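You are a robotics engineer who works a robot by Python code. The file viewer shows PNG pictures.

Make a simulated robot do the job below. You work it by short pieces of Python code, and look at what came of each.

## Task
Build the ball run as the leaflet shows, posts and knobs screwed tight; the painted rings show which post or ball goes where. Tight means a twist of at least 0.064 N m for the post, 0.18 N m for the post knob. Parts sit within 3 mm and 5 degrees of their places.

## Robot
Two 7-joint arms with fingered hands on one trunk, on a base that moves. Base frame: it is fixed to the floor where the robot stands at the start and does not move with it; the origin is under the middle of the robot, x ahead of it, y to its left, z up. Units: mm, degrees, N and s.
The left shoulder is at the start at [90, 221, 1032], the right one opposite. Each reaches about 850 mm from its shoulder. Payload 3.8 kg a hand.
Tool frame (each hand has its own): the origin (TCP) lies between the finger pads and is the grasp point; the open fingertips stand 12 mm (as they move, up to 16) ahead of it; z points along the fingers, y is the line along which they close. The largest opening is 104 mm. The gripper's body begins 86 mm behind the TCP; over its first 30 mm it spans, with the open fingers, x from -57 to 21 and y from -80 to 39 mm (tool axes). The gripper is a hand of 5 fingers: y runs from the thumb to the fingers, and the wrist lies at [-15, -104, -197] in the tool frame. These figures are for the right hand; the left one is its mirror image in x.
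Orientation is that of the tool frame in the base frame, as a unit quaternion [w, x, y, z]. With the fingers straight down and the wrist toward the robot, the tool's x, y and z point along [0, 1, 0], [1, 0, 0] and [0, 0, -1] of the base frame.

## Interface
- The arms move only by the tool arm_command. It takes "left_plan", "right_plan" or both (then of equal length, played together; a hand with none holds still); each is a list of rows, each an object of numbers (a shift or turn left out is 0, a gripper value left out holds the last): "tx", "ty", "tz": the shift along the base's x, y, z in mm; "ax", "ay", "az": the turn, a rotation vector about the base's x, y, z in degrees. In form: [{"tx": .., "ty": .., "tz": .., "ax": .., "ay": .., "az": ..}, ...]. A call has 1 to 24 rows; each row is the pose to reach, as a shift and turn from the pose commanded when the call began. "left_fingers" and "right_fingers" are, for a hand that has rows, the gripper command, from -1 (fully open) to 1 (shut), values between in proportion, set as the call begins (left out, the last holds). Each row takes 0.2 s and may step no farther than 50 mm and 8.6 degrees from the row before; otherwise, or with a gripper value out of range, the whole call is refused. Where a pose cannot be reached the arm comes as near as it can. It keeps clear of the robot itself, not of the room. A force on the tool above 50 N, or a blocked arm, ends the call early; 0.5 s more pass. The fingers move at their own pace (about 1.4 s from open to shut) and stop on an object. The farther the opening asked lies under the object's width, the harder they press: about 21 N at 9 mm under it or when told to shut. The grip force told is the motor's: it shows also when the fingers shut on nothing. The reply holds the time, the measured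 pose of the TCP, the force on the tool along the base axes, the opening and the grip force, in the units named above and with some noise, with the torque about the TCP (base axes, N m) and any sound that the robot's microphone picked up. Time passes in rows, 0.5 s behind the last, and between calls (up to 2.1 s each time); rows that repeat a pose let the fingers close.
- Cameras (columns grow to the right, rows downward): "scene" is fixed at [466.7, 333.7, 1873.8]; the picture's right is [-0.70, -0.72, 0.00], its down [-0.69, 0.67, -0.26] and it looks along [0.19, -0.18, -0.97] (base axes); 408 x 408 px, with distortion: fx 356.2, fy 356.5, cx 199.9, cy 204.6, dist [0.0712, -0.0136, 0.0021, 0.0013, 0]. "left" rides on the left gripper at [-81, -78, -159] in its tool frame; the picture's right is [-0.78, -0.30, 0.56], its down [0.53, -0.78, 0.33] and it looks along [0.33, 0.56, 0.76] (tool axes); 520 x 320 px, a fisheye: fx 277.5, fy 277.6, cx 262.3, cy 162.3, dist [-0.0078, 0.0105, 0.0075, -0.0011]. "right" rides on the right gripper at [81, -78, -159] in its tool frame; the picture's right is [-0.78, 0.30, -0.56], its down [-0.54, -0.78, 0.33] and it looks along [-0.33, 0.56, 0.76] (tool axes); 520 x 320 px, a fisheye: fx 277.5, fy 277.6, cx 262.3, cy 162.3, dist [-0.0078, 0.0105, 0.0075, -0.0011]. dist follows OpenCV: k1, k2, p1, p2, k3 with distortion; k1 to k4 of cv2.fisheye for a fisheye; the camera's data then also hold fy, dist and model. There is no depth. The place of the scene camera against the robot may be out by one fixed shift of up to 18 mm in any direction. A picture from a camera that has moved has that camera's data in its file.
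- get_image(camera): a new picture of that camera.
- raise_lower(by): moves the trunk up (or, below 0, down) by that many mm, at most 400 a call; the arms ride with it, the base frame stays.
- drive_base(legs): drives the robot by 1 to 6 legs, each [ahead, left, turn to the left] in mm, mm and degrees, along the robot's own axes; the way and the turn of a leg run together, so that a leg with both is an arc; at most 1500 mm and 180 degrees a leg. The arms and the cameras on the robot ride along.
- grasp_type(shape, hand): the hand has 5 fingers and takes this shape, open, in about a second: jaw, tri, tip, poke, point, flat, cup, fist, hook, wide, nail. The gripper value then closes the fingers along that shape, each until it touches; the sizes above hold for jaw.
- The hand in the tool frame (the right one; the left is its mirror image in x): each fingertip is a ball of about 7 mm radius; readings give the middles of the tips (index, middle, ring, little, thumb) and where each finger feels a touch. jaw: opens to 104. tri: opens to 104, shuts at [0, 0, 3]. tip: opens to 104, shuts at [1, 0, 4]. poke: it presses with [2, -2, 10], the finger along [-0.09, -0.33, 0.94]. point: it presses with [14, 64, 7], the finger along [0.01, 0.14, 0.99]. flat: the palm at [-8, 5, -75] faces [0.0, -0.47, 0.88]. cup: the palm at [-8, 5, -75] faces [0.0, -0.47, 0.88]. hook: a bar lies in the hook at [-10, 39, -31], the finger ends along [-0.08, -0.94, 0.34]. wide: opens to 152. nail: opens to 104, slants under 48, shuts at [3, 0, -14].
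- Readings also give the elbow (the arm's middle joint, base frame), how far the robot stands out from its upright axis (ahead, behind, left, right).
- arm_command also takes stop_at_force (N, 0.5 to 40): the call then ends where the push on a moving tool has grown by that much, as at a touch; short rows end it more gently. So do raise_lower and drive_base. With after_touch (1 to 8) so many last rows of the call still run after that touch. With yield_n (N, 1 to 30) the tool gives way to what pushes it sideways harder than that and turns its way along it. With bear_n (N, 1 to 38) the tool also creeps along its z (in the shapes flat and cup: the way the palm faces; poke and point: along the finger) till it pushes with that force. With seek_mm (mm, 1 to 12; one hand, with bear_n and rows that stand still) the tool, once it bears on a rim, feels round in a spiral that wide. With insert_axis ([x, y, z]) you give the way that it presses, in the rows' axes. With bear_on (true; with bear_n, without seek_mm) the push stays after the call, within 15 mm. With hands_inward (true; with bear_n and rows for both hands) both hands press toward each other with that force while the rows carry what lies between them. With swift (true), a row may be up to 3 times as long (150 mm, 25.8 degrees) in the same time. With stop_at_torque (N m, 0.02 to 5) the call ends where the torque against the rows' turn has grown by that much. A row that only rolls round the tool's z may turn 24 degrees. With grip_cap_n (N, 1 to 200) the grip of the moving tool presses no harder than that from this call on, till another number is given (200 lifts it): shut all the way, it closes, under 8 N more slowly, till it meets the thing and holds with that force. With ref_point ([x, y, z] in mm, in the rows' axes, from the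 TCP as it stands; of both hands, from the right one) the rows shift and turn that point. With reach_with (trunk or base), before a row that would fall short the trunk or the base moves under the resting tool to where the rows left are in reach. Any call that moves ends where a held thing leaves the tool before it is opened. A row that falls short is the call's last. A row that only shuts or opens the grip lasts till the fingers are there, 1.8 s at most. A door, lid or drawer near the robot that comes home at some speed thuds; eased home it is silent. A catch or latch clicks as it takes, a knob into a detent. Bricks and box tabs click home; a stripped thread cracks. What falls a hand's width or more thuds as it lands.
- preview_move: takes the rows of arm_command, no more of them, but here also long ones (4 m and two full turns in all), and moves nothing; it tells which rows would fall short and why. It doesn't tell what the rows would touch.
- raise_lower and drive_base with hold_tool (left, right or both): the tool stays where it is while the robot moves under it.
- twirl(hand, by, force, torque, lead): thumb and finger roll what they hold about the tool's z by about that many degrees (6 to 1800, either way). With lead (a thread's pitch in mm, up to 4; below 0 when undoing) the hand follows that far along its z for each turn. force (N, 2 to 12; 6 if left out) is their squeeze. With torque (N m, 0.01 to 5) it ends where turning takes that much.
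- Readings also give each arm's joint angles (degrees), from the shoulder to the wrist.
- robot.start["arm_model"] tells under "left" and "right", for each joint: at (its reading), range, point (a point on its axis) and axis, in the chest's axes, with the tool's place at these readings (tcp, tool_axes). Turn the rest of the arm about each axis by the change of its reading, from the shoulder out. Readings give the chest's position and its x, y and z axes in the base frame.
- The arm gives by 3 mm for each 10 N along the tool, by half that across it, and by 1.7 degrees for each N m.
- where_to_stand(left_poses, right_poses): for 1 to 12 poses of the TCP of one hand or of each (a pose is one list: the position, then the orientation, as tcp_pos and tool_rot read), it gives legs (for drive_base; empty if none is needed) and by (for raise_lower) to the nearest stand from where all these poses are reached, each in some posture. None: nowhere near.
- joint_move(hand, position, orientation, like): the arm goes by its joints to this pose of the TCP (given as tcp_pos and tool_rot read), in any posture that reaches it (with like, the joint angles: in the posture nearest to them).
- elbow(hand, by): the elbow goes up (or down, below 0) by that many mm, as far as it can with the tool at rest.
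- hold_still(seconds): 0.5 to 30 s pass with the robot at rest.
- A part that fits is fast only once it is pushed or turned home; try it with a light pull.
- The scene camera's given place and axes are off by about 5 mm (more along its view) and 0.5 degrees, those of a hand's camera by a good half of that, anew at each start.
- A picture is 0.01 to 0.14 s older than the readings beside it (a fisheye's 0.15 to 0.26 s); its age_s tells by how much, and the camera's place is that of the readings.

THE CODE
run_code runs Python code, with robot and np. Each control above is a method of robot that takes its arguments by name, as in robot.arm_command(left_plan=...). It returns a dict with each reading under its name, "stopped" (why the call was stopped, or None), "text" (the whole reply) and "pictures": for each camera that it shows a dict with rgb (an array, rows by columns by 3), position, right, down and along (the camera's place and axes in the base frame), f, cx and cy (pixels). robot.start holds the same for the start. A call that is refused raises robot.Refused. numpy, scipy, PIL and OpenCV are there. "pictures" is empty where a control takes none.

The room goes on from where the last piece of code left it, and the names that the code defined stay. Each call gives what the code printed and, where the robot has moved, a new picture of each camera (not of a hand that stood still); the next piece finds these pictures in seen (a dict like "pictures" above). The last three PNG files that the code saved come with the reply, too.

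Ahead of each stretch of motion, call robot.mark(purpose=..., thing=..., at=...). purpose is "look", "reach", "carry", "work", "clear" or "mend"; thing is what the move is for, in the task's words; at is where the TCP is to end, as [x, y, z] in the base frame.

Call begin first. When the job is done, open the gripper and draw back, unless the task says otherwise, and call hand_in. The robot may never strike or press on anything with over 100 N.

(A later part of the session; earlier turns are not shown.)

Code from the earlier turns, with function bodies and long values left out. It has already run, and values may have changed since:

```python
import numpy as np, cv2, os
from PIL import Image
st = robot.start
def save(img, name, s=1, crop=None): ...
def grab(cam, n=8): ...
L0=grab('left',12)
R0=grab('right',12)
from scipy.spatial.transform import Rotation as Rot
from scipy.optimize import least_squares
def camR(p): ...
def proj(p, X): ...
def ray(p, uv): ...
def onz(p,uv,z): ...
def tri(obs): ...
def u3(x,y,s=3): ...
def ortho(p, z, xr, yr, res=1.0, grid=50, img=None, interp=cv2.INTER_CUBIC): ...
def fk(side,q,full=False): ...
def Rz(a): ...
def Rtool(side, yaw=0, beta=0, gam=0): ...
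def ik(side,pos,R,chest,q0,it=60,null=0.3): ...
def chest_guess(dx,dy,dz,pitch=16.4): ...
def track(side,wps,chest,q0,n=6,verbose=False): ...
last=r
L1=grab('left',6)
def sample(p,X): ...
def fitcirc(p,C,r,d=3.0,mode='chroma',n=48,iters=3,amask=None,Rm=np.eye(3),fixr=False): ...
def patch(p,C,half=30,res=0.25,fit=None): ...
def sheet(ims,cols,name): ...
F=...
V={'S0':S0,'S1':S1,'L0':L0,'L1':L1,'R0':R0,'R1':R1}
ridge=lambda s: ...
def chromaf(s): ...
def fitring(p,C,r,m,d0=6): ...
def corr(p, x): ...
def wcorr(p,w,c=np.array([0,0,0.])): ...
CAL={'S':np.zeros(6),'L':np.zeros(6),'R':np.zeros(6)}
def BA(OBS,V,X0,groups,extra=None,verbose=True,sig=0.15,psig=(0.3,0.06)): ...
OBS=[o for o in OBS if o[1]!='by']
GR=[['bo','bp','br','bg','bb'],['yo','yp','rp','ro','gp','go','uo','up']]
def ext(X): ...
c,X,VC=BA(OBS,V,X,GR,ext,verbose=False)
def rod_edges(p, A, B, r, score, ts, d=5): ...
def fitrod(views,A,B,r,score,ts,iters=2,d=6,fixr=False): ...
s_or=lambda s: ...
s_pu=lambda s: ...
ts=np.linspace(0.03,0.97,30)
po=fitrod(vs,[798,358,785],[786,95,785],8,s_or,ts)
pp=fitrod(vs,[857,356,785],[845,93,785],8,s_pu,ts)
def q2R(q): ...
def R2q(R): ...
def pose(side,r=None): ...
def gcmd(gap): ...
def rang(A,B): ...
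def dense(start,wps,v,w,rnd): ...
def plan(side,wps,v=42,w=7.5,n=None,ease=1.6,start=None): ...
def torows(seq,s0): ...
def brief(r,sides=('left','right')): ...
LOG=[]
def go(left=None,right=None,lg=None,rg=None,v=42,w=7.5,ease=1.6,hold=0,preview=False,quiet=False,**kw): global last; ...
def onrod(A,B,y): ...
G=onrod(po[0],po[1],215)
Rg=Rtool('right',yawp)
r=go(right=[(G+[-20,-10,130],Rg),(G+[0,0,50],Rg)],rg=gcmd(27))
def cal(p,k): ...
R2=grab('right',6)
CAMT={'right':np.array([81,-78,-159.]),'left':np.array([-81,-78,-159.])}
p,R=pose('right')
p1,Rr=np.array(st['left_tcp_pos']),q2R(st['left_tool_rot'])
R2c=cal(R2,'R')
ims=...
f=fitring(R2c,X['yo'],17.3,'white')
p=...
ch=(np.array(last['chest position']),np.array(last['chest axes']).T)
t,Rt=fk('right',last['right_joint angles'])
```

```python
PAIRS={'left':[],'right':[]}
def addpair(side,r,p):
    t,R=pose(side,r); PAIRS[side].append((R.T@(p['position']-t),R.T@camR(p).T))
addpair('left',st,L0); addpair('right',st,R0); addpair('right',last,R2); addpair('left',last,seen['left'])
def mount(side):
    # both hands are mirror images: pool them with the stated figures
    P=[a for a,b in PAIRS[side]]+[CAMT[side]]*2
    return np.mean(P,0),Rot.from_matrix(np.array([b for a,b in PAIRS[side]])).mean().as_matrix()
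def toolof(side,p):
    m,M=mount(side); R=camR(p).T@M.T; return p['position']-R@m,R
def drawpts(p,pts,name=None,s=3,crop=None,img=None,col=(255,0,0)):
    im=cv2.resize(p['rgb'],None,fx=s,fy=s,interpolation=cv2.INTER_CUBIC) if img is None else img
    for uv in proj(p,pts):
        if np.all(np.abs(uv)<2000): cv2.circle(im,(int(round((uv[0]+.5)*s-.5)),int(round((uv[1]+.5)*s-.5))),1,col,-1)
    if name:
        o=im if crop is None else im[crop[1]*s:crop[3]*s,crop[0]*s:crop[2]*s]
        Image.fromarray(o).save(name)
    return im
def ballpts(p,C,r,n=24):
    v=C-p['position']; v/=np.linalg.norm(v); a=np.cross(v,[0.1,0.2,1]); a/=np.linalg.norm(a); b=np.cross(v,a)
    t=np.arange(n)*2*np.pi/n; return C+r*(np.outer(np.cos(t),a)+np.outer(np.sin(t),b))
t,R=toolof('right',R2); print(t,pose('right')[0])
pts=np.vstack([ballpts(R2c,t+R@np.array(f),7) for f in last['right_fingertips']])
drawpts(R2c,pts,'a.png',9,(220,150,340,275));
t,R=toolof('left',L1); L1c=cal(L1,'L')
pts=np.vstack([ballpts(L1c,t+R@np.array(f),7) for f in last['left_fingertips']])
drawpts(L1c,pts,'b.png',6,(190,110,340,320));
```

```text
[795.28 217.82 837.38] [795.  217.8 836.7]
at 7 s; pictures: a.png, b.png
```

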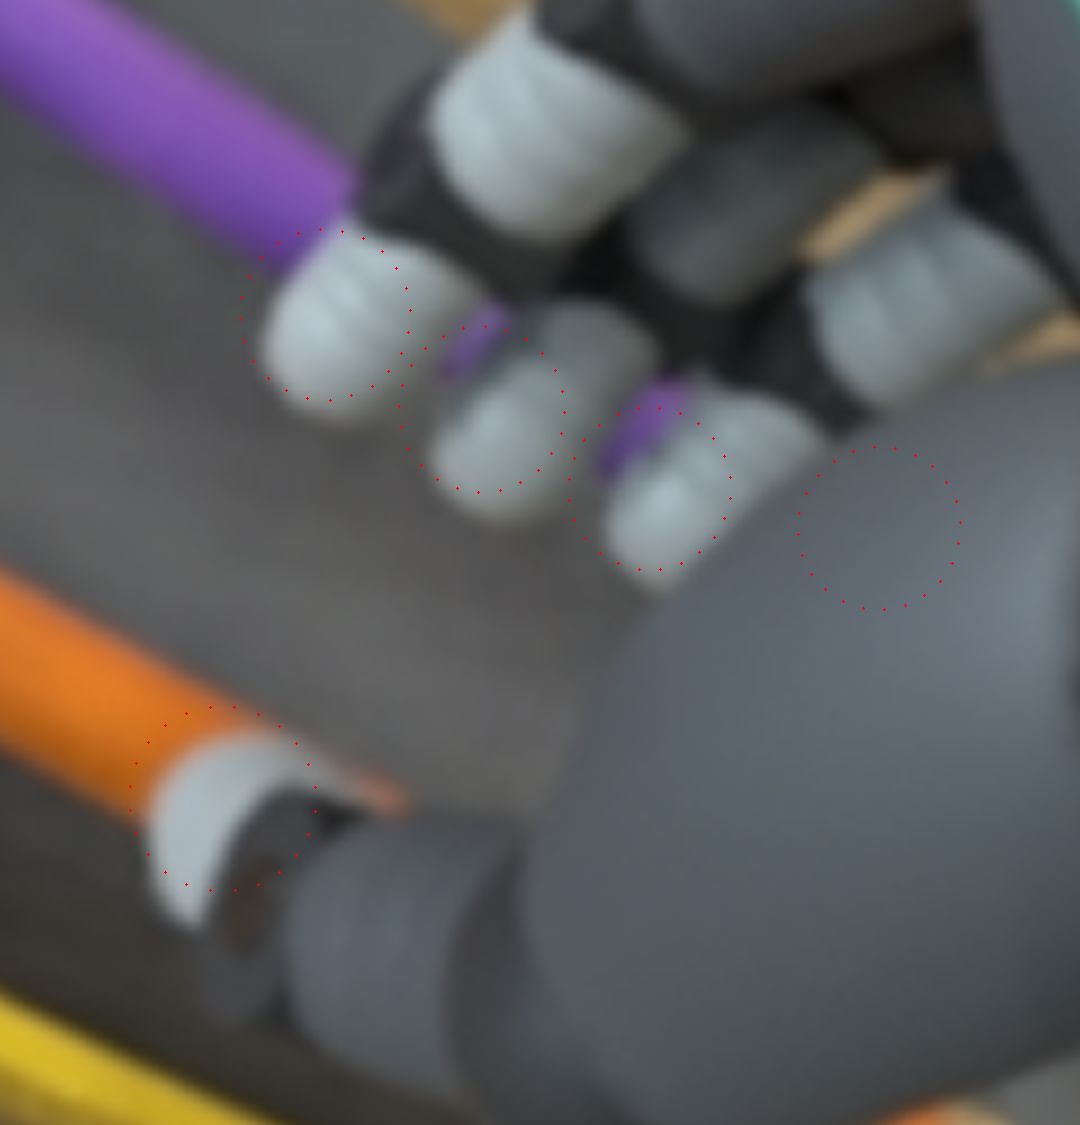

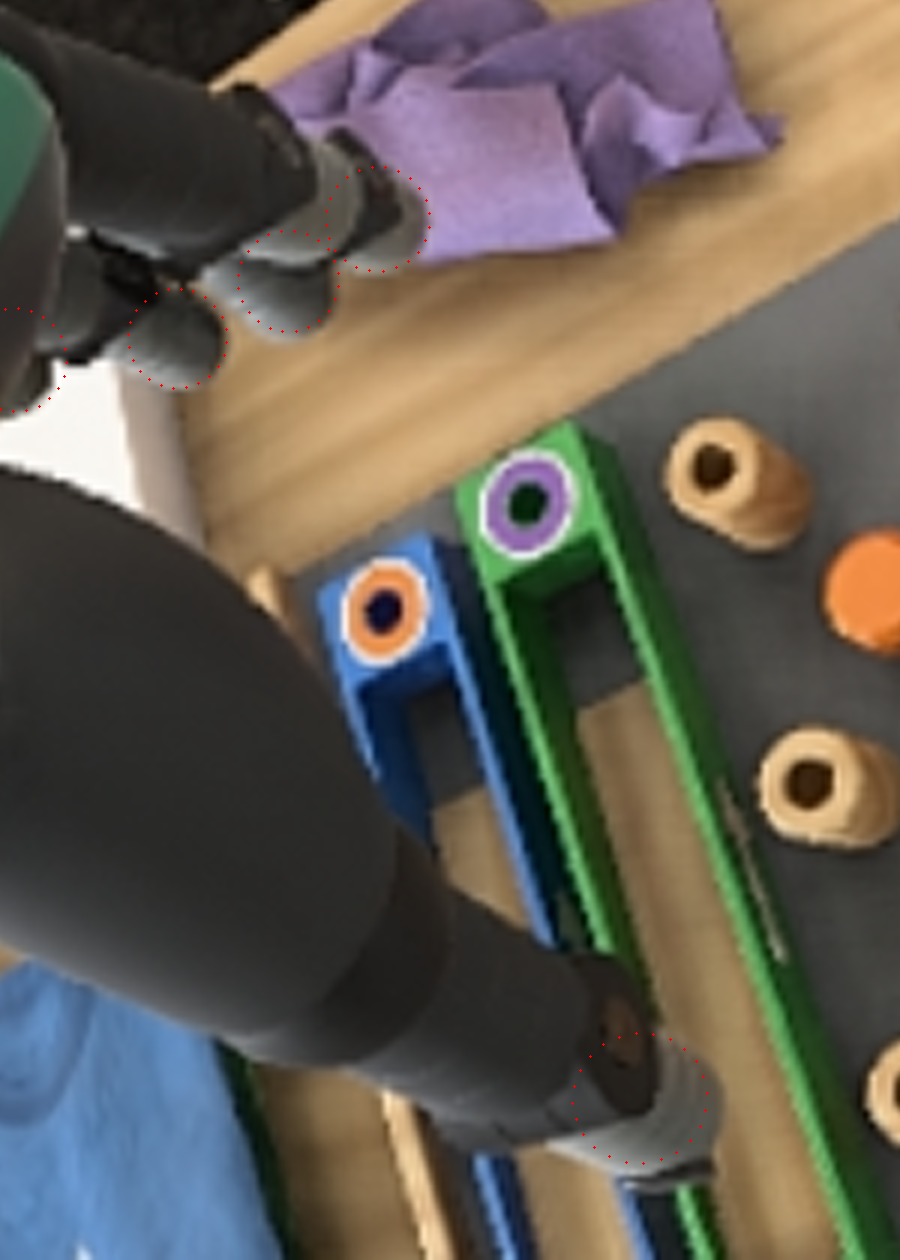

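```python
t,R=toolof('right',R0); R0c=cal(R0,'R')
pts=np.vstack([ballpts(R0c,t+R@np.array(f),7) for f in st['right_fingertips']])
drawpts(R0c,pts,'a.png',6,(200,110,350,320));
SP0={'s1':[700,3,800],'s2':[641,-68,800],'s3':[741,-80,800],'s4':[777,-159,800],'s5':[675,-226,800],'t1':[848,441,800],'t2':[745,452,800],'t3':[649,459,800]}
VC['R2']=R2c; V['R2']=R2
useS={'S0':'s1 s2 s3 s4 s5 t1 t2 t3','L0':'s1 s2 s3 s4','L1':'t1 t2 t3','R0':'s1 s2 s3 s4 s5','R1':'s1 s2 s3 s4 t1 t2 t3','R2':'t1'}
ims=[]; OB2=[]
for vn in useS:
    for k in useS[vn].split():
        f=fitcirc(VC[vn],SP0[k],7.7,5,'dark',fixr=True); f=fitcirc(VC[vn],f['C'],7.7,3,'dark')
        OB2.append((vn,k,f['uv'])); ims.append(patch(VC[vn],np.array(SP0[k],float),25,0.3,f)); print(vn,k,f['C'],round(f['r'],2),round(f['res'],2))
sheet(ims,8,'b.png')
```

```text
S0 s1 [702.67   3.83 800.  ] 6.92 0.21
S0 s2 [642.29 -67.03 800.  ] 6.83 0.19
S0 s3 [743.11 -79.78 800.  ] 6.56 0.19
S0 s4 [ 778.77 -158.07  800.  ] 6.56 0.2
S0 s5 [ 675.3 -225.9  800. ] 7.11 0.11
S0 t1 [846.89 440.95 800.  ] 7.08 0.2
S0 t2 [744.79 453.04 800.  ] 7.18 0.11
S0 t3 [648.85 460.8  800.  ] 7.0 0.11
L0 s1 [702.06   3.39 800.  ] 7.49 0.25
L0 s2 [641.7  -67.28 800.  ] 7.57 0.15
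L0 s3 [741.91 -79.92 800.  ] 7.49 0.22
L0 s4 [ 778.15 -158.55  800.  ] 7.57 0.2
L1 t1 [848.28 442.89 800.  ] 7.36 0.29
L1 t2 [744.51 455.2  800.  ] 7.6 0.2
L1 t3 [648.91 459.84 800.  ] 7.71 0.2
R0 s1 [701.97   2.75 800.  ] 6.12 0.15
R0 s2 [641.87 -68.09 800.  ] 6.56 0.1
R0 s3 [742.38 -80.87 800.  ] 6.13 0.11
R0 s4 [ 778.57 -158.95  800.  ] 6.22 0.16
R0 s5 [ 674.8  -225.81  800.  ] 5.99 0.15
R1 s1 [702.33   3.11 800.  ] 6.47 0.19
R1 s2 [641.86 -67.22 800.  ] 6.38 0.11
R1 s3 [742.71 -79.93 800.  ] 6.49 0.1
R1 s4 [ 778.68 -158.49  800.  ] 6.26 0.19
R1 t1 [850.44 446.81 800.  ] 6.15 0.12
R1 t2 [746.92 458.54 800.  ] 6.52 0.1
R1 t3 [648.21 459.6  800.  ] 6.55 0.12
Traceback (most recent call last):
  File "code19", line 11, in <module>
    f=fitcirc(VC[vn],SP0[k],7.7,5,'dark',fixr=True); f=fitcirc(VC[vn],f['C'],7.7,3,'dark')
                                                                      ~^^^^^
TypeError: 'NoneType' object is not subscriptable
at 7 s; pictures: a.png
```

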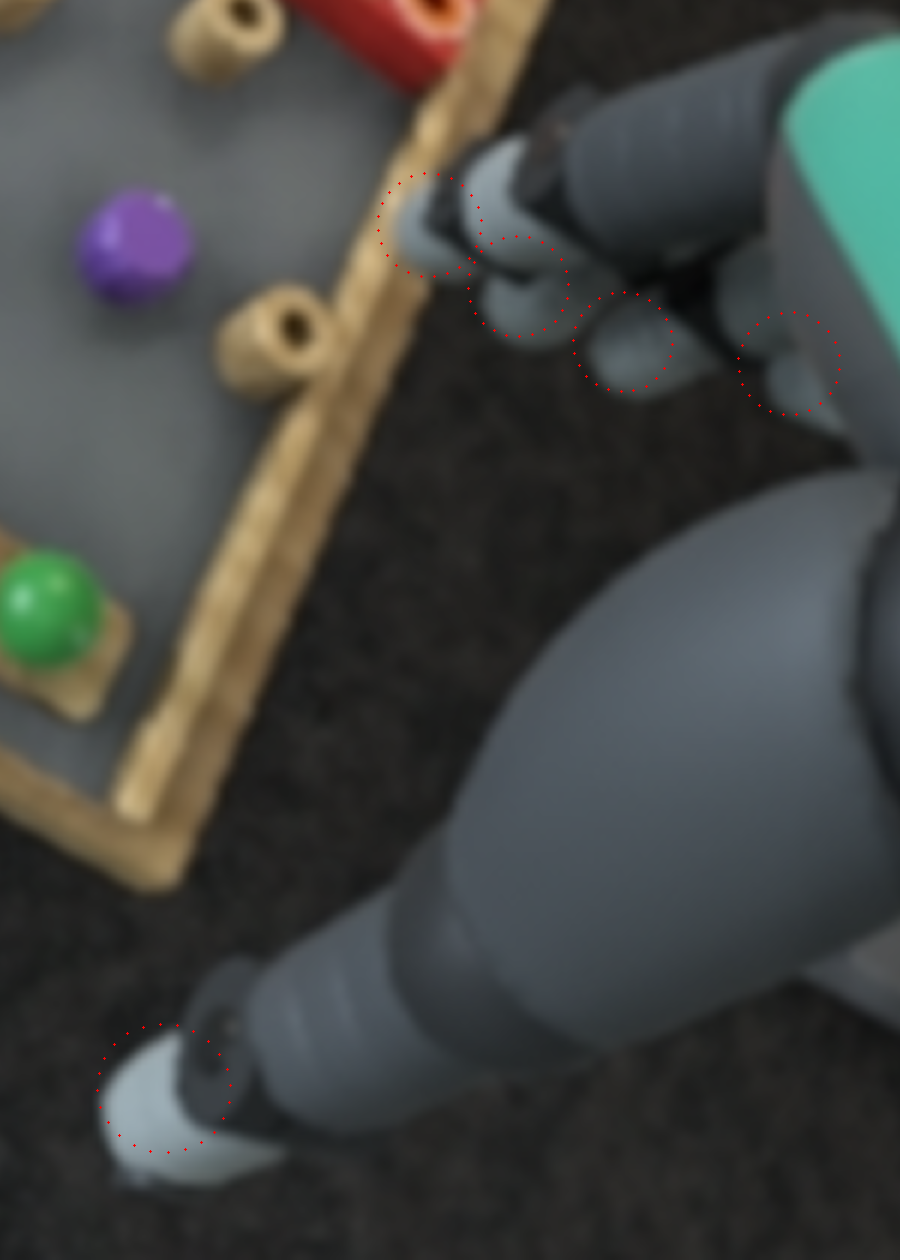

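```python
for k in SP0:
    o=[(VC[v],uv) for v,kk,uv in OB2 if kk==k]
    if k=='t1': o.append((R2c,u3(118,95)))
    Xk,e=tri(o); print(k,Xk,np.abs(e).max()); SP0[k]=Xk
# leaflet plane
cs={'bl':[(VC['S0'],u3(322,551)),(VC['L1'],u3(1064,357)),(VC['R1'],u3(426,191)),(R2c,u3(593,221)),(VC['L0'],u3(731,351))],
'br':[(VC['S0'],u3(608,322)),(VC['L1'],u3(1506,71)),(VC['R1'],u3(818,485)),(VC['R0'],u3(722,214)),(VC['L0'],u3(1185,45))],
'tl':[(VC['S0'],u3(133,336)),(VC['L0'],u3(470,62))],'tr':[(VC['S0'],u3(501,61)),(VC['R1'],u3(1065,236))]}
LF={}
for k,o in cs.items(): LF[k],e=tri(o); print(k,LF[k],np.abs(e).max())
def leaf(p,W=1500,box=(0,1,0,1)):
    H=int(W*np.linalg.norm(LF['tl']-LF['bl'])/np.linalg.norm(LF['br']-LF['bl'])*(box[3]-box[2])/(box[1]-box[0]))
    u,v=np.meshgrid(np.linspace(box[0],box[1],W),np.linspace(box[2],box[3],H)); u=u[...,None]; v=v[...,None]
    Pn=(LF['tl']*(1-u)+LF['tr']*u)*(1-v)+(LF['bl']*(1-u)+LF['br']*u)*v
    uv=proj(p,Pn.reshape(-1,3)).astype(np.float32).reshape(H,W,2)
    return cv2.remap(p['rgb'],uv[...,0],uv[...,1],cv2.INTER_CUBIC)
Image.fromarray(leaf(R2c)).save('a.png'); Image.fromarray(leaf(VC['S0'])).save('b.png'); Image.fromarray(leaf(VC['R1'])).save('c.png')
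```

```text
s1 [703.     2.96 798.39] 0.1
s2 [642.49 -67.94 798.38] 0.2
s3 [743.63 -80.86 797.94] 0.2
s4 [ 779.02 -158.93  799.19] 0.2
s5 [ 675.44 -226.24  799.14] 0.0
t1 [842.18 439.55 812.64] 0.2
t2 [741.77 451.79 811.07] 0.1
t3 [649.06 460.96 797.49] 0.2
bl [941.22 301.61 764.34] 0.8
br [ 924.17 -115.37  765.95] 1.1
tl [1090.73  297.82 1024.43] 0.2
tr [1073.46 -121.54 1029.26] 0.1
at 7 s; pictures: a.png, b.png, c.png
```

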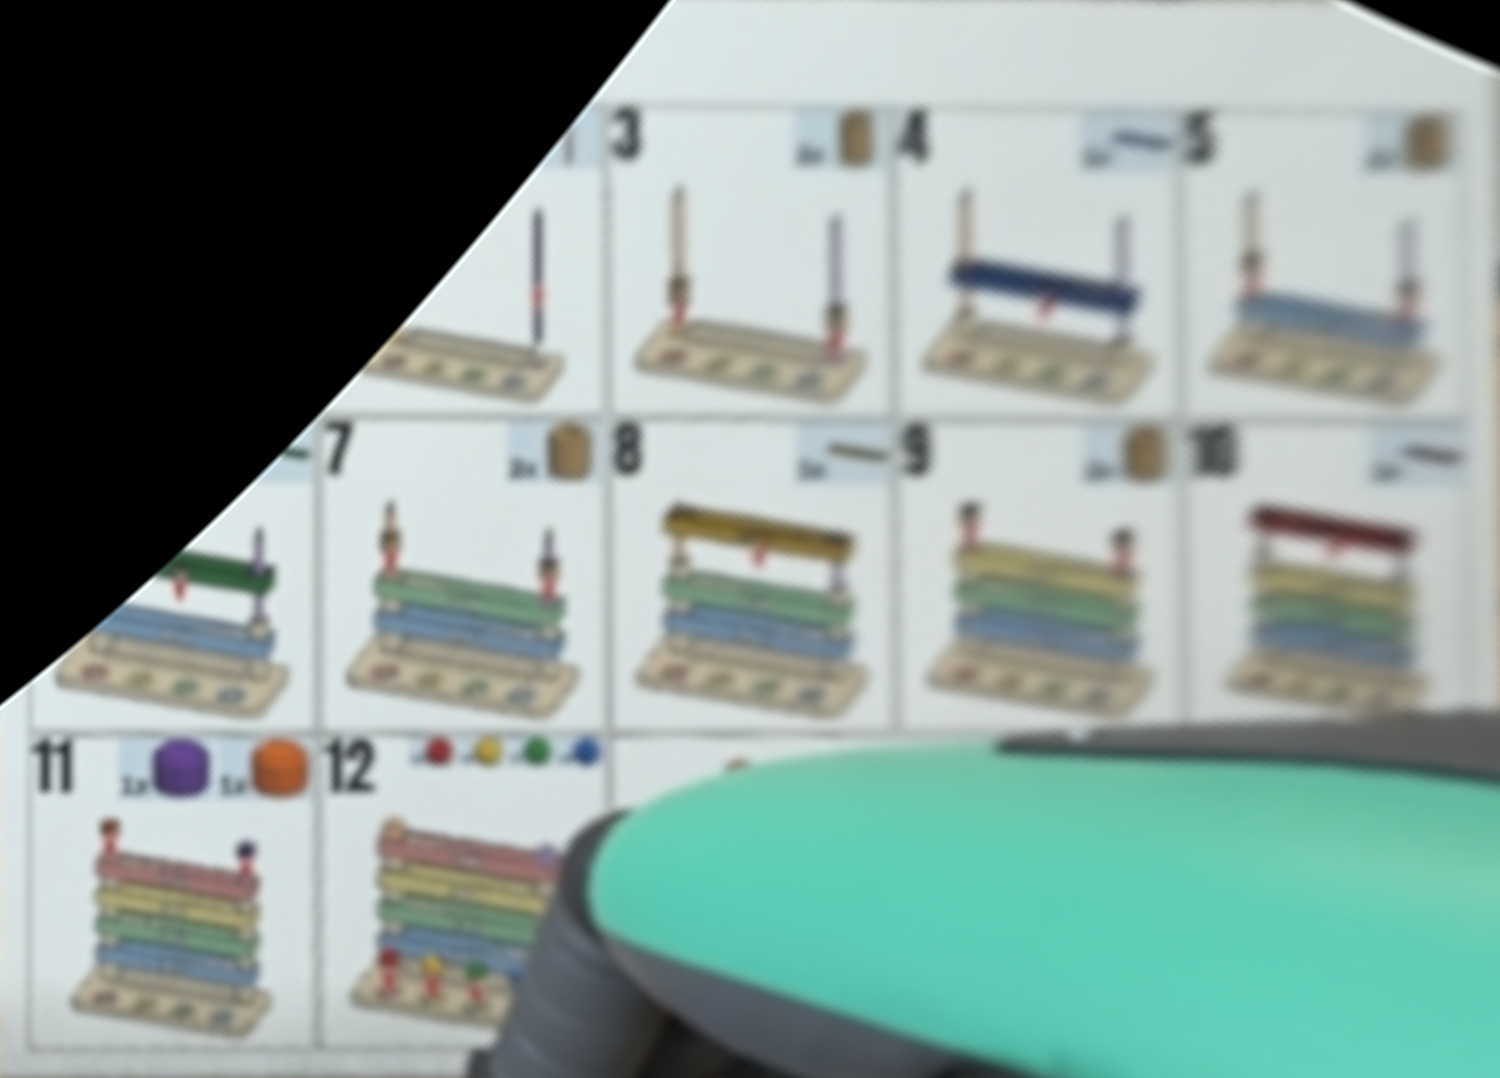

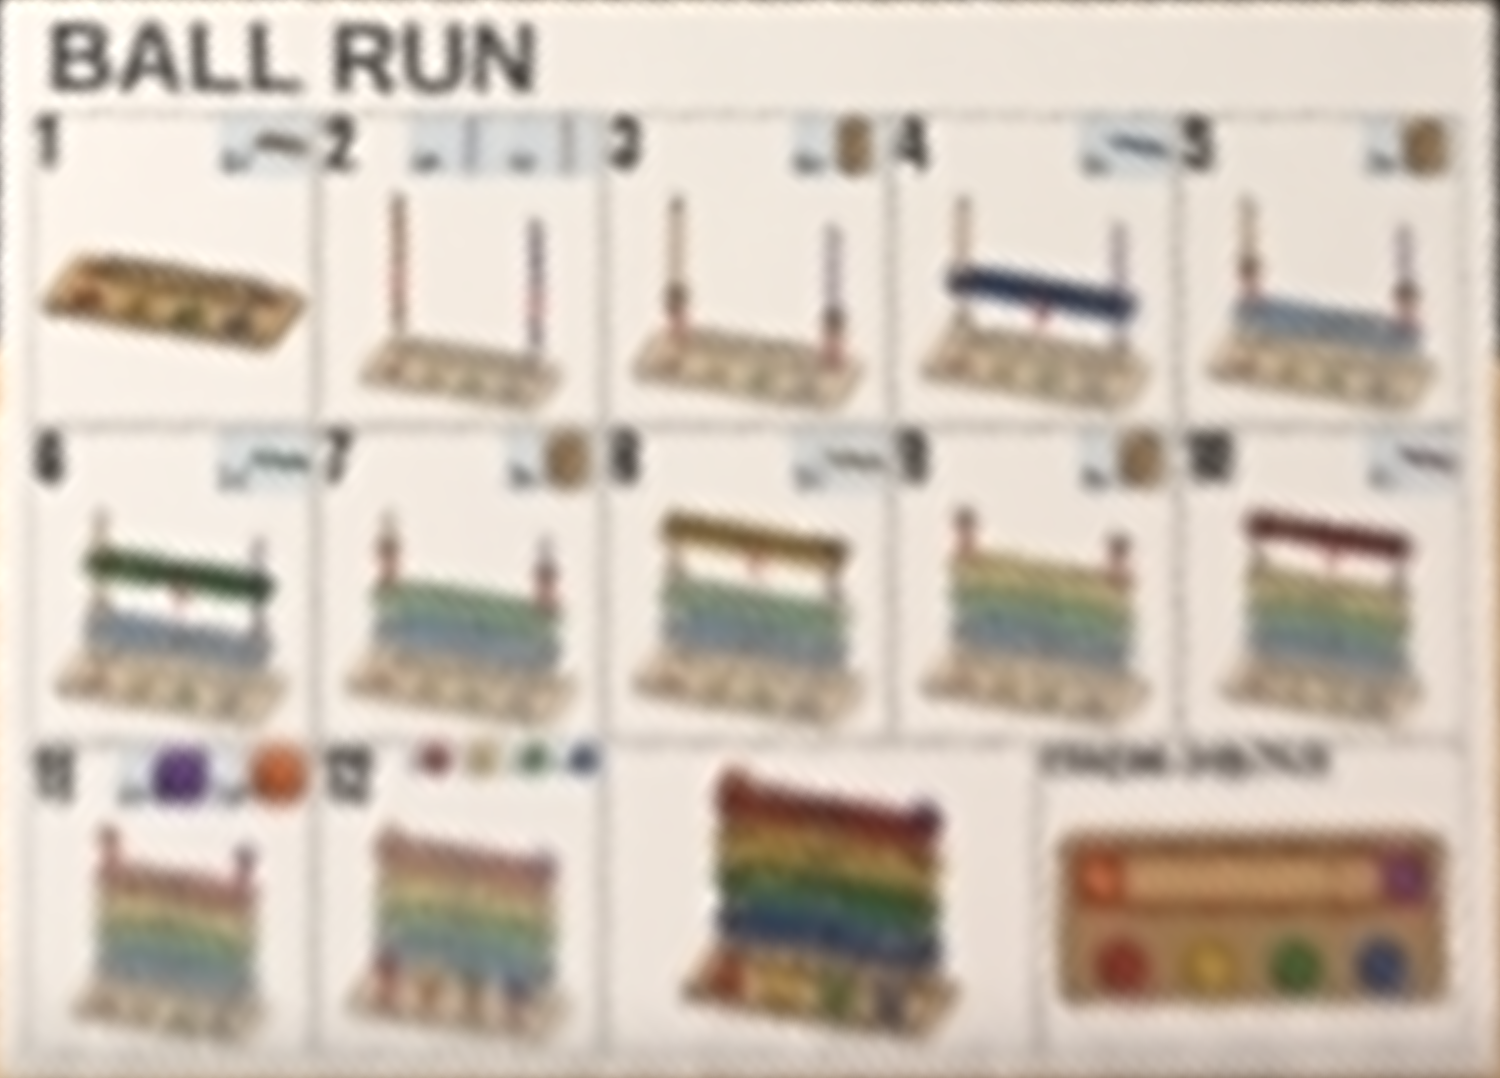

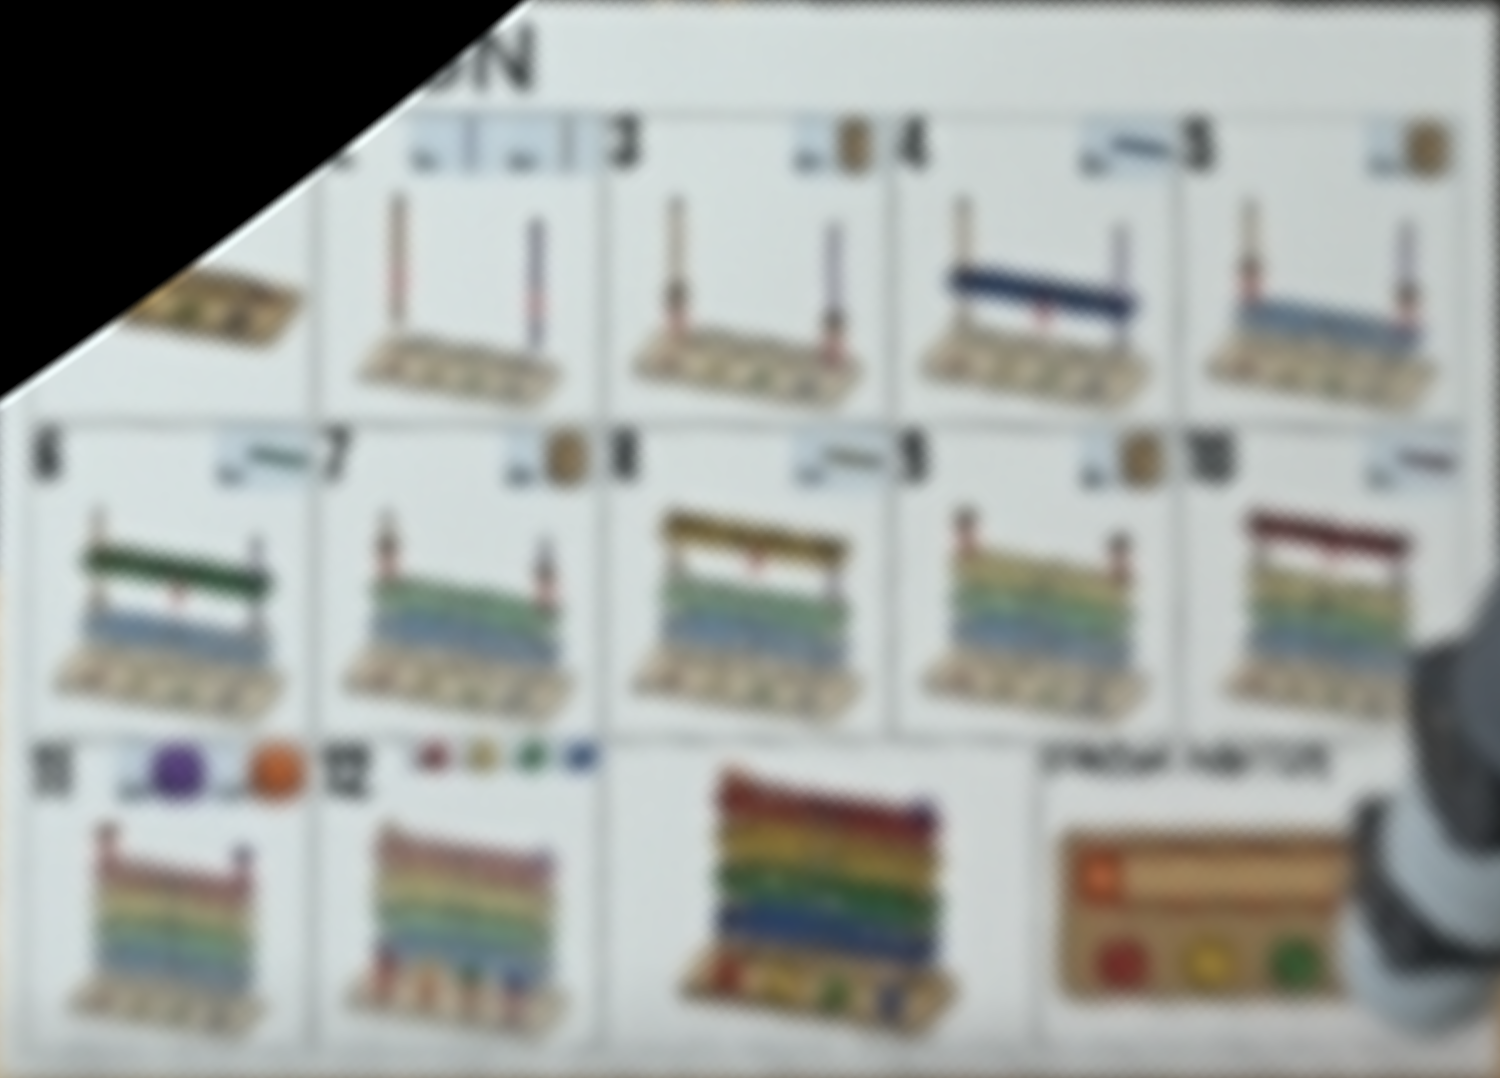

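```python
TIPOBS=[]
for k,p,side,r_,off in(('R',R0,'right',st,(2.0,1.8)),('L',L0,'left',st,(-0.2,0.1))):
    t,R=toolof(side,p); Pt=t+R@np.array(r_[side+'_fingertips'][1]); TIPOBS.append((k,p,Pt,proj(cal(p,k),Pt)[0]+off))
def BA(OBS,V,X0,groups,extra=None,verbose=True,sig=0.15,psig=(0.25,0.05)):
    names=sorted({k for _,k,_ in OBS}); views=sorted({v for v,_,_ in OBS}); hv=[v for v in views if v[0]!='S']
    ni={k:i for i,k in enumerate(names)}
    byv={v:([ni[k] for vv,k,_ in OBS if vv==v],np.array([uv for vv,_,uv in OBS if vv==v])) for v in views}
    def unpack(x):
        return {'S':x[0:6],'L':x[6:12],'R':x[12:18]},x[18:21],x[21:21+6*len(hv)].reshape(-1,6),x[21+6*len(hv):].reshape(-1,3)
    def cam(v,c,w,pv):
        p=corr(V[v],c[v[0]])
        if v[0]!='S':
            p=corr(p,pv[hv.index(v)])
            if v in('L0','R0'): p=wcorr(p,w)
        return p
    def res(x):
        c,w,pv,X=unpack(x); o=[]
        for v in views:
            idx,uv=byv[v]; e=((proj(cam(v,c,w,pv),X[idx])-uv)/sig).ravel(); o.append(np.sign(e)*np.sqrt(2*4*(np.sqrt(1+e*e/4)-1)))
        o+= [c['S'][:3]/12,c['S'][3:]/0.5,c['L'][:3]/2.5,c['L'][3:]/0.3,c['R'][:3]/2.5,c['R'][3:]/0.3,w/np.array([2,2,0.2]),(pv/np.r_[[psig[0]]*3,[psig[1]]*3]).ravel()]
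        for k,p,Pt,uv in TIPOBS: o.append((proj(corr(p,c[k]),Pt)[0]-uv)/0.7)
        for g in groups:
            z=np.array([X[ni[k],2] for k in g if k in ni]); 
            if len(z)>1: o.append((z-z.mean())/0.1)
        if extra: o.append(extra({k:X[i] for k,i in ni.items()}))
        return np.concatenate(o)
    x0=np.r_[CAL['S'],CAL['L'],CAL['R'],np.zeros(3+6*len(hv)),np.array([X0[k] for k in names],float).ravel()]
    s=least_squares(res,x0,method='trf',max_nfev=15); c,w,pv,X=unpack(s.x)
    cov=np.linalg.inv(s.jac.T@s.jac); sd=np.sqrt(np.diag(cov)); cs,ws,_,Xs=unpack(sd)
    if verbose:
        for k in c: print(k,c[k],cs[k])
        print('w',w,ws)
        for k in names: print(k,X[ni[k]],Xs[ni[k]])
        for v in views:
            idx,uv=byv[v]; e=proj(cam(v,c,w,pv),X[idx])-uv; print(v,'rms',np.sqrt((e**2).mean()).round(2),'max',np.abs(e).max().round(2),names[idx[np.abs(e).max(1).argmax()]], pv[hv.index(v)] if v in hv else '')
    return c,{k:X[i] for k,i in ni.items()},{v:cam(v,c,w,pv) for v in views}
OB2=[]
for vn in useS:
    for k in useS[vn].split():
        f=fitcirc(VC[vn],SP0[k],7.3,4,'dark',fixr=True); f=fitcirc(VC[vn],f['C'],7.3,3,'dark'); OB2.append((vn,k,f['uv']))
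OBS=OBS+OB2+[('R2','yo',fitring(R2c,X['yo'],17.3,'white')['uv'])]
GR=GR+[['s1','s2','s3','s4','s5','t3'],['t1','t2']]
c,X,VC=BA(OBS,V,{**X,**SP0},GR,ext); CAL.update(c)
vs=[VC[k] for k in('S0','L0','L1','R0','R1','R2')]
po=fitrod(vs,po[0],po[1],7,s_or,ts); print(po)
pp=fitrod(vs,pp[0],pp[1],7,s_pu,ts); print(pp)
```

```text
S [ 0.65  5.97  8.27  0.05 -0.37 -0.03] [2.98 3.52 1.15 0.18 0.15 0.11]
L [-1.02 -0.21  2.49 -0.25  0.23  0.12] [0.65 0.63 1.   0.1  0.09 0.11]
R [-0.46 -0.76  1.68 -0.12  0.06 -0.09] [0.58 0.59 0.99 0.1  0.07 0.09]
w [ 1.34 -0.44  0.03] [0.59 0.81 0.06]
bb [573.58 118.81 788.24] [0.87 0.72 0.92]
bg [576.98 198.74 788.24] [0.82 0.72 0.92]
bo [664.69 375.4  788.24] [0.82 0.63 0.92]
bp [652.87  95.71 788.26] [0.92 0.64 0.92]
br [583.63 358.7  788.25] [0.82 0.73 0.92]
go [594.75 520.33 796.31] [0.9  0.88 0.91]
gp [874.49 507.97 796.32] [0.9  0.63 0.91]
ro [ 849.32 -225.31  796.31] [1.44 0.61 0.91]
rp [861.14  54.43 796.3 ] [1.02 0.6  0.91]
s1 [704.22   3.95 797.16] [1.02 0.63 0.96]
s2 [643.81 -66.99 797.16] [1.07 0.7  0.96]
s3 [744.61 -79.62 797.15] [1.15 0.65 0.96]
s4 [ 780.82 -158.16  797.17] [1.29 0.7  0.96]
s5 [ 677.11 -225.33  797.17] [1.33 0.8  0.96]
t1 [843.14 440.53 811.14] [0.89 0.64 1.04]
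t2 [742.1  452.15 811.12] [0.85 0.65 1.05]
t3 [649.68 461.3  797.16] [0.85 0.73 0.96]
uo [868.05 572.27 796.31] [0.95 0.67 0.91]
up [588.31 584.2  796.31] [0.96 0.94 0.91]
yo [742.51 333.85 796.33] [0.77 0.56 0.91]
yp [730.49  54.1  796.3 ] [0.95 0.58 0.91]
L0 rms 0.05 max 0.12 s3 [-0.02 -0.13  0.11  0.   -0.03 -0.06]
L1 rms 0.07 max 0.12 yo [-0.03  0.16 -0.09 -0.02  0.03  0.06]
R0 rms 0.08 max 0.15 bp [-0.02  0.09 -0.13 -0.03 -0.02  0.02]
R1 rms 0.06 max 0.12 t2 [ 0.15  0.01 -0.03  0.02  0.02 -0.02]
R2 rms 0.06 max 0.09 t1 [-0.08 -0.07  0.16 -0.    0.01 -0.01]
S0 rms 0.06 max 0.13 s4 
S1 rms 0.03 max 0.06 bb 
(array([800.22, 357.9 , 785.46]), array([789.06,  94.87, 785.43]), array([7.12, 6.76, 6.86, 7.03, 7.14, 6.99]), np.float64(0.1429494286447266), [60, 60, 60, 44, 60, 36])
(array([859.33, 355.9 , 786.27]), array([848.56,  92.84, 785.64]), array([6.94, 6.51, 6.73, 6.85, 6.92, 7.5 ]), np.float64(0.18176585612101848), [60, 46, 60, 32, 60, 36])
at 7 s; pictures: none, as the robot has not moved
```

```python
CUR={}; PIC={}
def snap(side,n=1):
    p=grab(side,n); PIC[side]=p; return p
def sync(sides=('left','right'),add=True):
    for s in sides:
        p=snap(s)
        if add:
            t,R=np.array(last[s+'_tcp_pos'],float),q2R(last[s+'_tool_rot']); a=R.T@(p['position']-t)
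            if np.linalg.norm(a-CAMT[s])<3: PAIRS[s].append((a,R.T@camR(p).T))
        CUR[s]=toolof(s,p)
def pose(side,r=None):
    if r is None: return CUR[side]
    return np.array(r[side+'_tcp_pos'],float),q2R(r[side+'_tool_rot'])
def go(left=None,right=None,lg=None,rg=None,v=42,w=7.5,ease=1.6,hold=0,preview=False,quiet=False,**kw):
    global last
    W={s:x for s,x in(('left',left),('right',right)) if x is not None}
    n=max(len(plan(s,x,v,w,ease=ease)) for s,x in W.items())
    seqs={s:plan(s,x,v,w,n,ease) for s,x in W.items()}
    seqs={s:q+[q[-1]]*hold for s,q in seqs.items()}; n+=hold
    if preview:
        idx=list(range(n)) if n<=24 else list(np.linspace(0,n-1,24).round().astype(int))
        r=robot.preview_move(**{s+'_plan':torows([q[i] for i in idx],pose(s)) for s,q in seqs.items()}); print(n,'rows;',r['text']); return r
    chunks=[(0,n)] if n<=24 else [(0,n//2),(n//2,n)]
    ref={s:pose(s) for s in W}
    for a,b in chunks:
        args={s+'_plan':torows(q[a:b],ref[s]) for s,q in seqs.items()}
        if lg is not None and a==0: args['left_fingers']=lg
        if rg is not None and a==0: args['right_fingers']=rg
        r=robot.arm_command(**args,**kw); last=r; LOG.append(r)
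        ref={s:q[b-1] for s,q in seqs.items()}
        if r['stopped']: break
    sync()
    if not quiet:
        brief(r,tuple(W))
        for s in W:
            p,R=pose(s); print('  at',s,p,'err',p-W[s][-1][0],np.degrees(Rot.from_matrix(R@W[s][-1][1].T).as_rotvec()))
    return r
def grip(side,g,rows=1,**kw):
    global last
    r=robot.arm_command(**{side+'_plan':[dict(tx=0)]*rows,side+'_fingers':g},**kw); last=r; LOG.append(r); sync(); brief(r,(side,)); print('   tips',r[side+'_fingertips']); return r
sync(add=False)
G=onrod(po[0],po[1],215)+[0.8,0,1.0]
robot.mark(purpose="reach", thing="orange post", at=G.round().tolist())
r=go(right=[(G,Rg)],v=10,stop_at_force=4)
R3=snap('right',4)
```

```text
stopped: stopped in row 7 (right hand): the force on the tool changed by as much as was asked; the commanded pose now lies on the row's line, as far along as the tool got | clock 10.3
  right [795.9, 214.9, 786.9] [0.002, 0.722, 0.692, 0.0] F [0.8, -0.3, 0.0] M [0.0, 0.03, 0.0] gap 27.0 grip 0.1 
     q [85.0, 9.8, -86.6, 64.7, 41.5, -66.7, 66.6] elbow [489.0, -40.0, 1024.2]
   > right_touch: [-, -, -, -, [0.4, -35.9, -9.4]]
   > right joints allow a turn about the tool's z of: [50.0, -80.0]
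   > stopped in row 7 (right hand): the force on the tool changed by as much as was asked; the commanded pose now lies on the row's line, as far along as the tool got
  at right [795.63 215.43 786.7 ] err [0.67 0.43 0.25] [-0.14 -0.08  0.06]
at 10 s; pictures: scene, right
```

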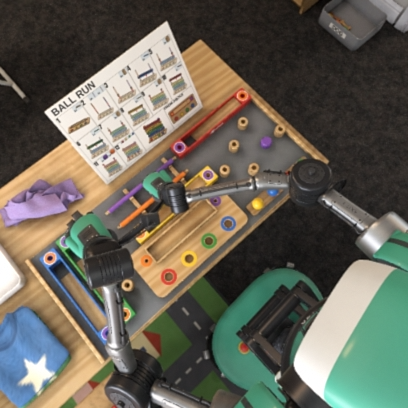

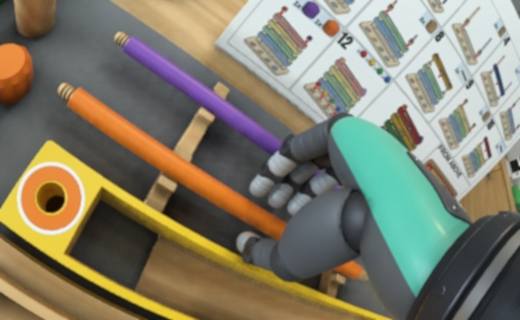

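```python
r=grip('right',1.0)
R4=snap('right',4); R4c=cal(R4,'R'); save(R4['rgb'],'a.png',3)
print(fitring(R4c,X['yo'],17.3,'white')['C'],X['yo'])
```

```text
stopped: None | clock 11.8
  right [794.8, 214.8, 788.3] [0.003, 0.72, 0.693, -0.001] F [-0.6, 1.2, 0.3] M [-0.01, 0.03, 0.09] gap 6.9 grip 21.0 
     q [84.9, 9.8, -86.7, 65.1, 41.3, -66.8, 66.7] elbow [489.0, -40.0, 1024.2]
   > left_mean force: [0.12, -0.09, -0.06]
   > right_mean force: [-0.13, -0.12, 0.02]
   > right_touch: [[4.9, 5.4, 2.5], [-11.5, 5.2, 2.3], [-26.9, 4.6, 1.0], -, [-0.3, -7.9, 3.0]]
   > right joints allow a turn about the tool's z of: [50.0, -80.0]
   tips [[4.9, 10.5, 4.1], [-11.9, 10.0, 4.1], [-28.1, 10.0, 1.0], [-43.3, 7.9, -12.3], [-0.1, -12.0, 2.7]]
[736.96 333.26 796.33] [742.51 333.85 796.33]
at 12 s; pictures: scene, right, a.png
```

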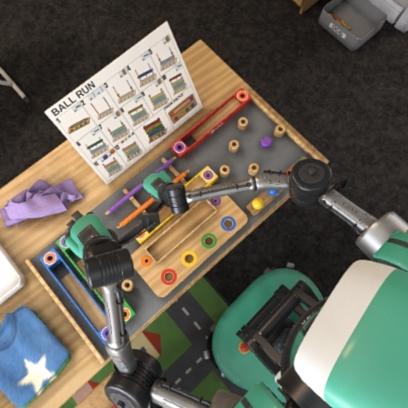

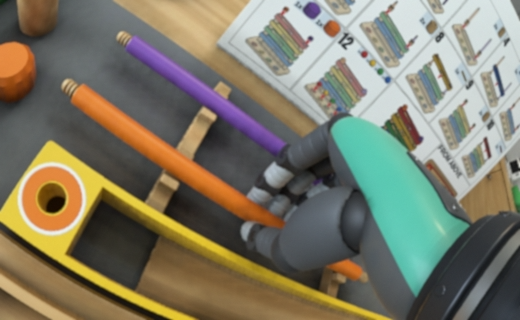

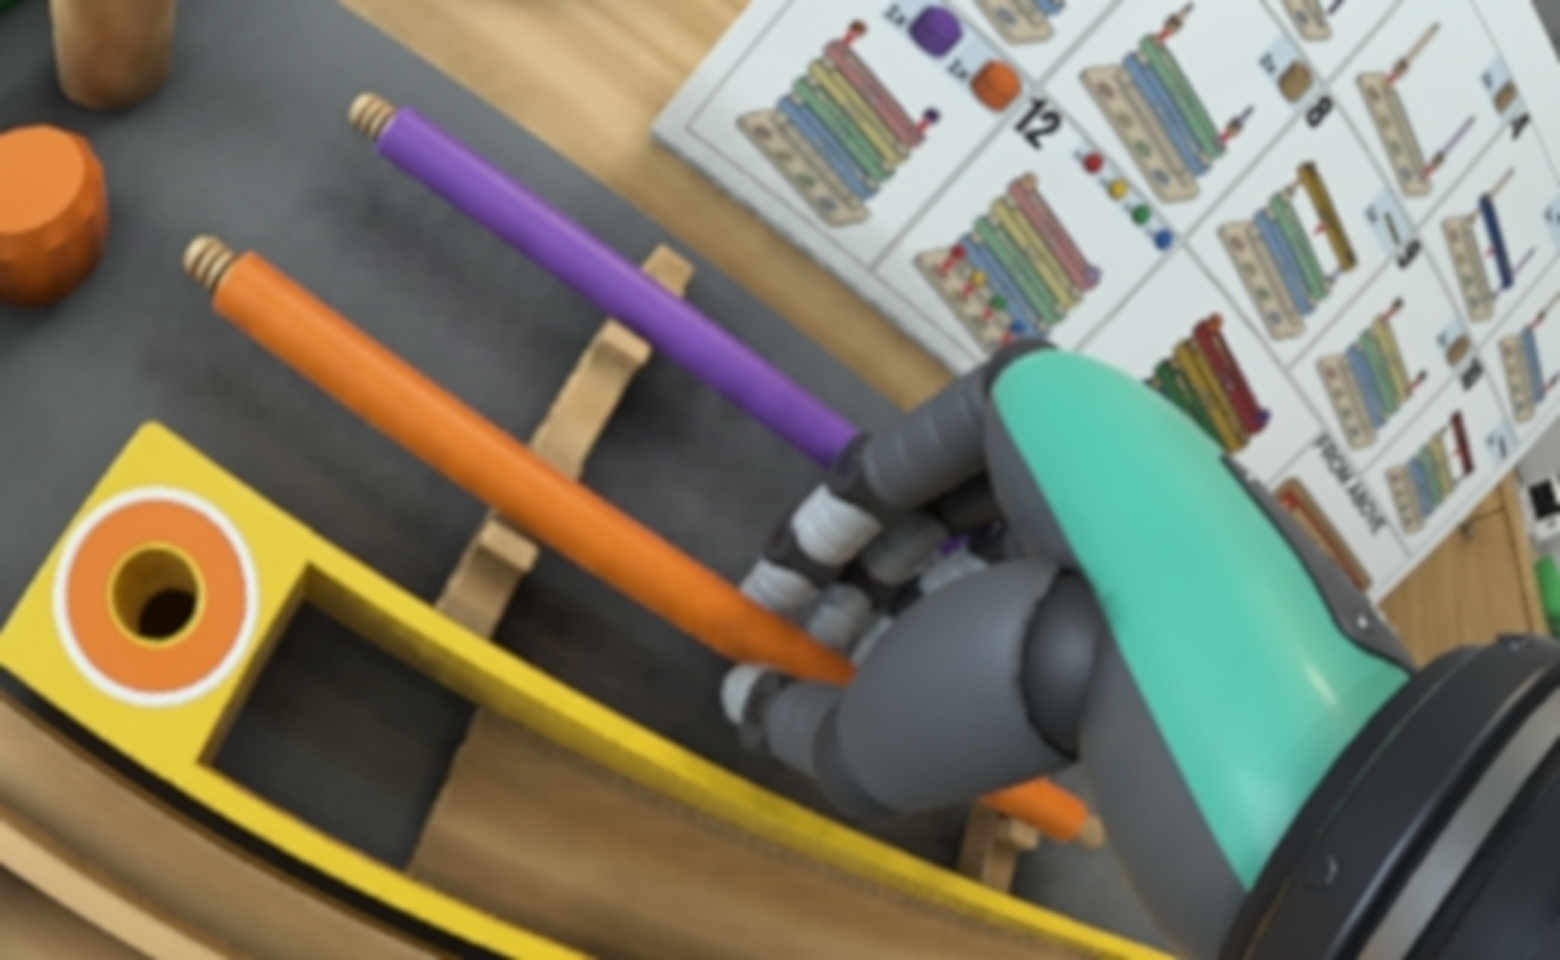

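```python
def shape(side,s):
    global last
    r=robot.grasp_type(shape=s,hand=side); last=r; LOG.append(r); sync(); brief(r,(side,)); print('   tips',r[side+'_fingertips']); return r
S2=grab('scene',4); S2c=cal(S2,'S')
for k in('yo','yp','bo','bp'):
    f=fitring(S2c,X[k],*F[k][1:]); print(k,None if f is None else f['C']-X[k])
t,R=pose('right'); print(t)
# post in the hand
A,B,rr,e,n=fitrod([R4c],po[0],po[1],7,s_or,np.linspace(0.02,0.42,20)); print(R.T@(A-t),R.T@(B-t),rr,e,n); print(R.T@(po[0]-t),R.T@(po[1]-t))
axp=(po[0]-po[1])/np.linalg.norm(po[0]-po[1]); TIPB=R.T@(po[0]-axp*273.4-t); TIPT=R.T@(po[0]+axp*13.3-t); print(TIPB,TIPT)
robot.mark(purpose="carry", thing="orange post", at=[666,373,940])
Rf=Rtool('right',0,90)
def wp_post(hole,yaw=0,hover=20):
    Rf=Rtool('right',yaw,90); return hole+[0,0,hover]-Rf@np.array([TIPB[0],-1.3,2.6]),Rf
Pf,Rf=wp_post(X['bo'])
WR=[(t+[0,0,45],R),(np.array([778,238,900.]),Rtool('right',-2,15)),(np.array([720,310,950.]),Rtool('right',-1,55)),(Pf,Rf)]
tl,Rl=pose('left')
WL=[(np.array([690,390,1135.]),Rtool('left',-15)),(np.r_[X['bo'][:2],1135],Rtool('left',-75))]
go(left=WL,right=WR,preview=True)
```

```text
yo [-4.33  0.19  0.  ]
yp [-2.21  0.1   0.  ]
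bo [ 0.02 -0.27  0.  ]
bp [-0.05 -0.22  0.  ]
[793.71 215.18 786.49]
[142.86  -0.46  -2.51] [-120.39   -4.27    0.59] [6.84] 0.009789135591198761 [40]
[142.87   1.2    0.68] [-120.4    -0.17    1.36]
[-130.53   -0.22    1.39] [156.17   1.27   0.64]
15 rows; every row is in reach
left fingertips at the last pose, as now bent (base frame): [[675.0, 319.0, 1131.0], [691.0, 322.0, 1130.0], [708.0, 325.0, 1134.0], [722.0, 332.0, 1153.0], [650.0, 433.0, 1132.0]]
right fingertips at the last pose, as now bent (base frame): [[676.0, 376.0, 945.0], [676.0, 376.0, 928.0], [676.0, 373.0, 912.0], [674.0, 360.0, 897.0], [653.0, 375.0, 941.0]]
at 12 s; pictures: scene
```

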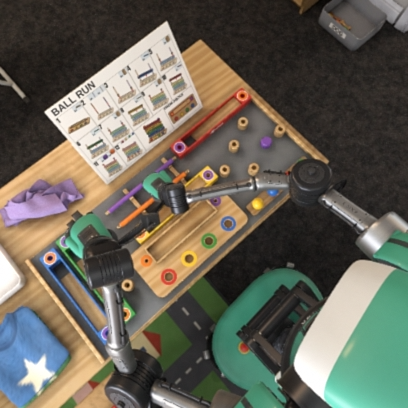

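```python
shape('left','tip')
r=go(left=WL,right=WR,lg=gcmd(36))
print(r['left_fingertips'],r['right_fingertips'])
L5=snap('left',4); R5=snap('right',4); S5=grab('scene',4)
save(L5['rgb'],'a.png',3); save(R5['rgb'],'b.png',3)
```

```text
stopped: None | clock 12.7
  left [706.2, 392.3, 1096.0] [0.0, 0.705, 0.709, 0.002] F [0.5, 0.9, 0.0] M [-0.02, -0.03, 0.02] gap 103.4 grip 0.0 
     q [79.3, 29.6, -26.0, 100.2, 41.9, -114.1, 30.7] elbow [452.8, 556.8, 1035.1]
   > right_touch: [[6.9, 5.5, 2.7], [-10.9, 5.0, 2.7], [-26.8, 5.1, 0.4], -, [-0.2, -8.1, 3.3]]
   tips [[-0.4, 58.5, 3.0], [9.4, -4.7, -42.1], [24.8, -8.5, -50.3], [35.6, -8.6, -55.1], [0.5, -59.3, 1.1]]
stopped: None | clock 16.8
  left [665.3, 376.1, 1134.1] [0.0, 0.991, 0.131, 0.002] F [-0.2, 0.1, -1.0] M [0.0, -0.02, -0.01] gap 37.8 grip 0.0 
     q [95.0, 39.5, -39.5, 80.6, 99.2, -104.1, -29.9] elbow [439.5, 591.8, 1103.9]
  right [664.3, 373.6, 940.7] [-0.5, 0.5, 0.5, 0.499] F [-0.9, 0.1, -0.9] M [0.01, -0.02, 0.01] gap 6.4 grip 20.8 
     q [43.0, 16.1, -54.2, 98.1, 21.0, -14.7, 104.3] elbow [371.6, -75.8, 870.2]
   > right_touch: [[4.7, 7.6, 2.3], [-10.9, 5.9, 1.4], [-26.9, 4.2, 0.4], -, [-0.3, -6.1, 1.7]]
   > left joints allow a turn about the tool's z of: [50.0, -190.0]
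   > right joints allow a turn about the tool's z of: [170.0, -130.0]
  at left [ 665.75  376.23 1133.62] err [ 1.07  0.83 -1.38] [ 0.21 -0.18 -0.09]
  at right [664.72 372.86 939.1 ] err [-1.26  0.06  0.33] [-0.08  0.06 -0.  ]
[[-0.2, 24.2, 2.6], [8.7, -4.0, -46.8], [24.7, -7.0, -54.5], [35.3, -7.8, -61.0], [-0.5, -25.8, 3.0]] [[5.1, 10.5, 4.3], [-11.0, 10.3, 4.9], [-27.0, 8.9, -0.6], [-43.3, 7.9, -12.3], [0.5, -10.7, 2.6]]
at 17 s; pictures: scene, right, left, a.png, b.png
```

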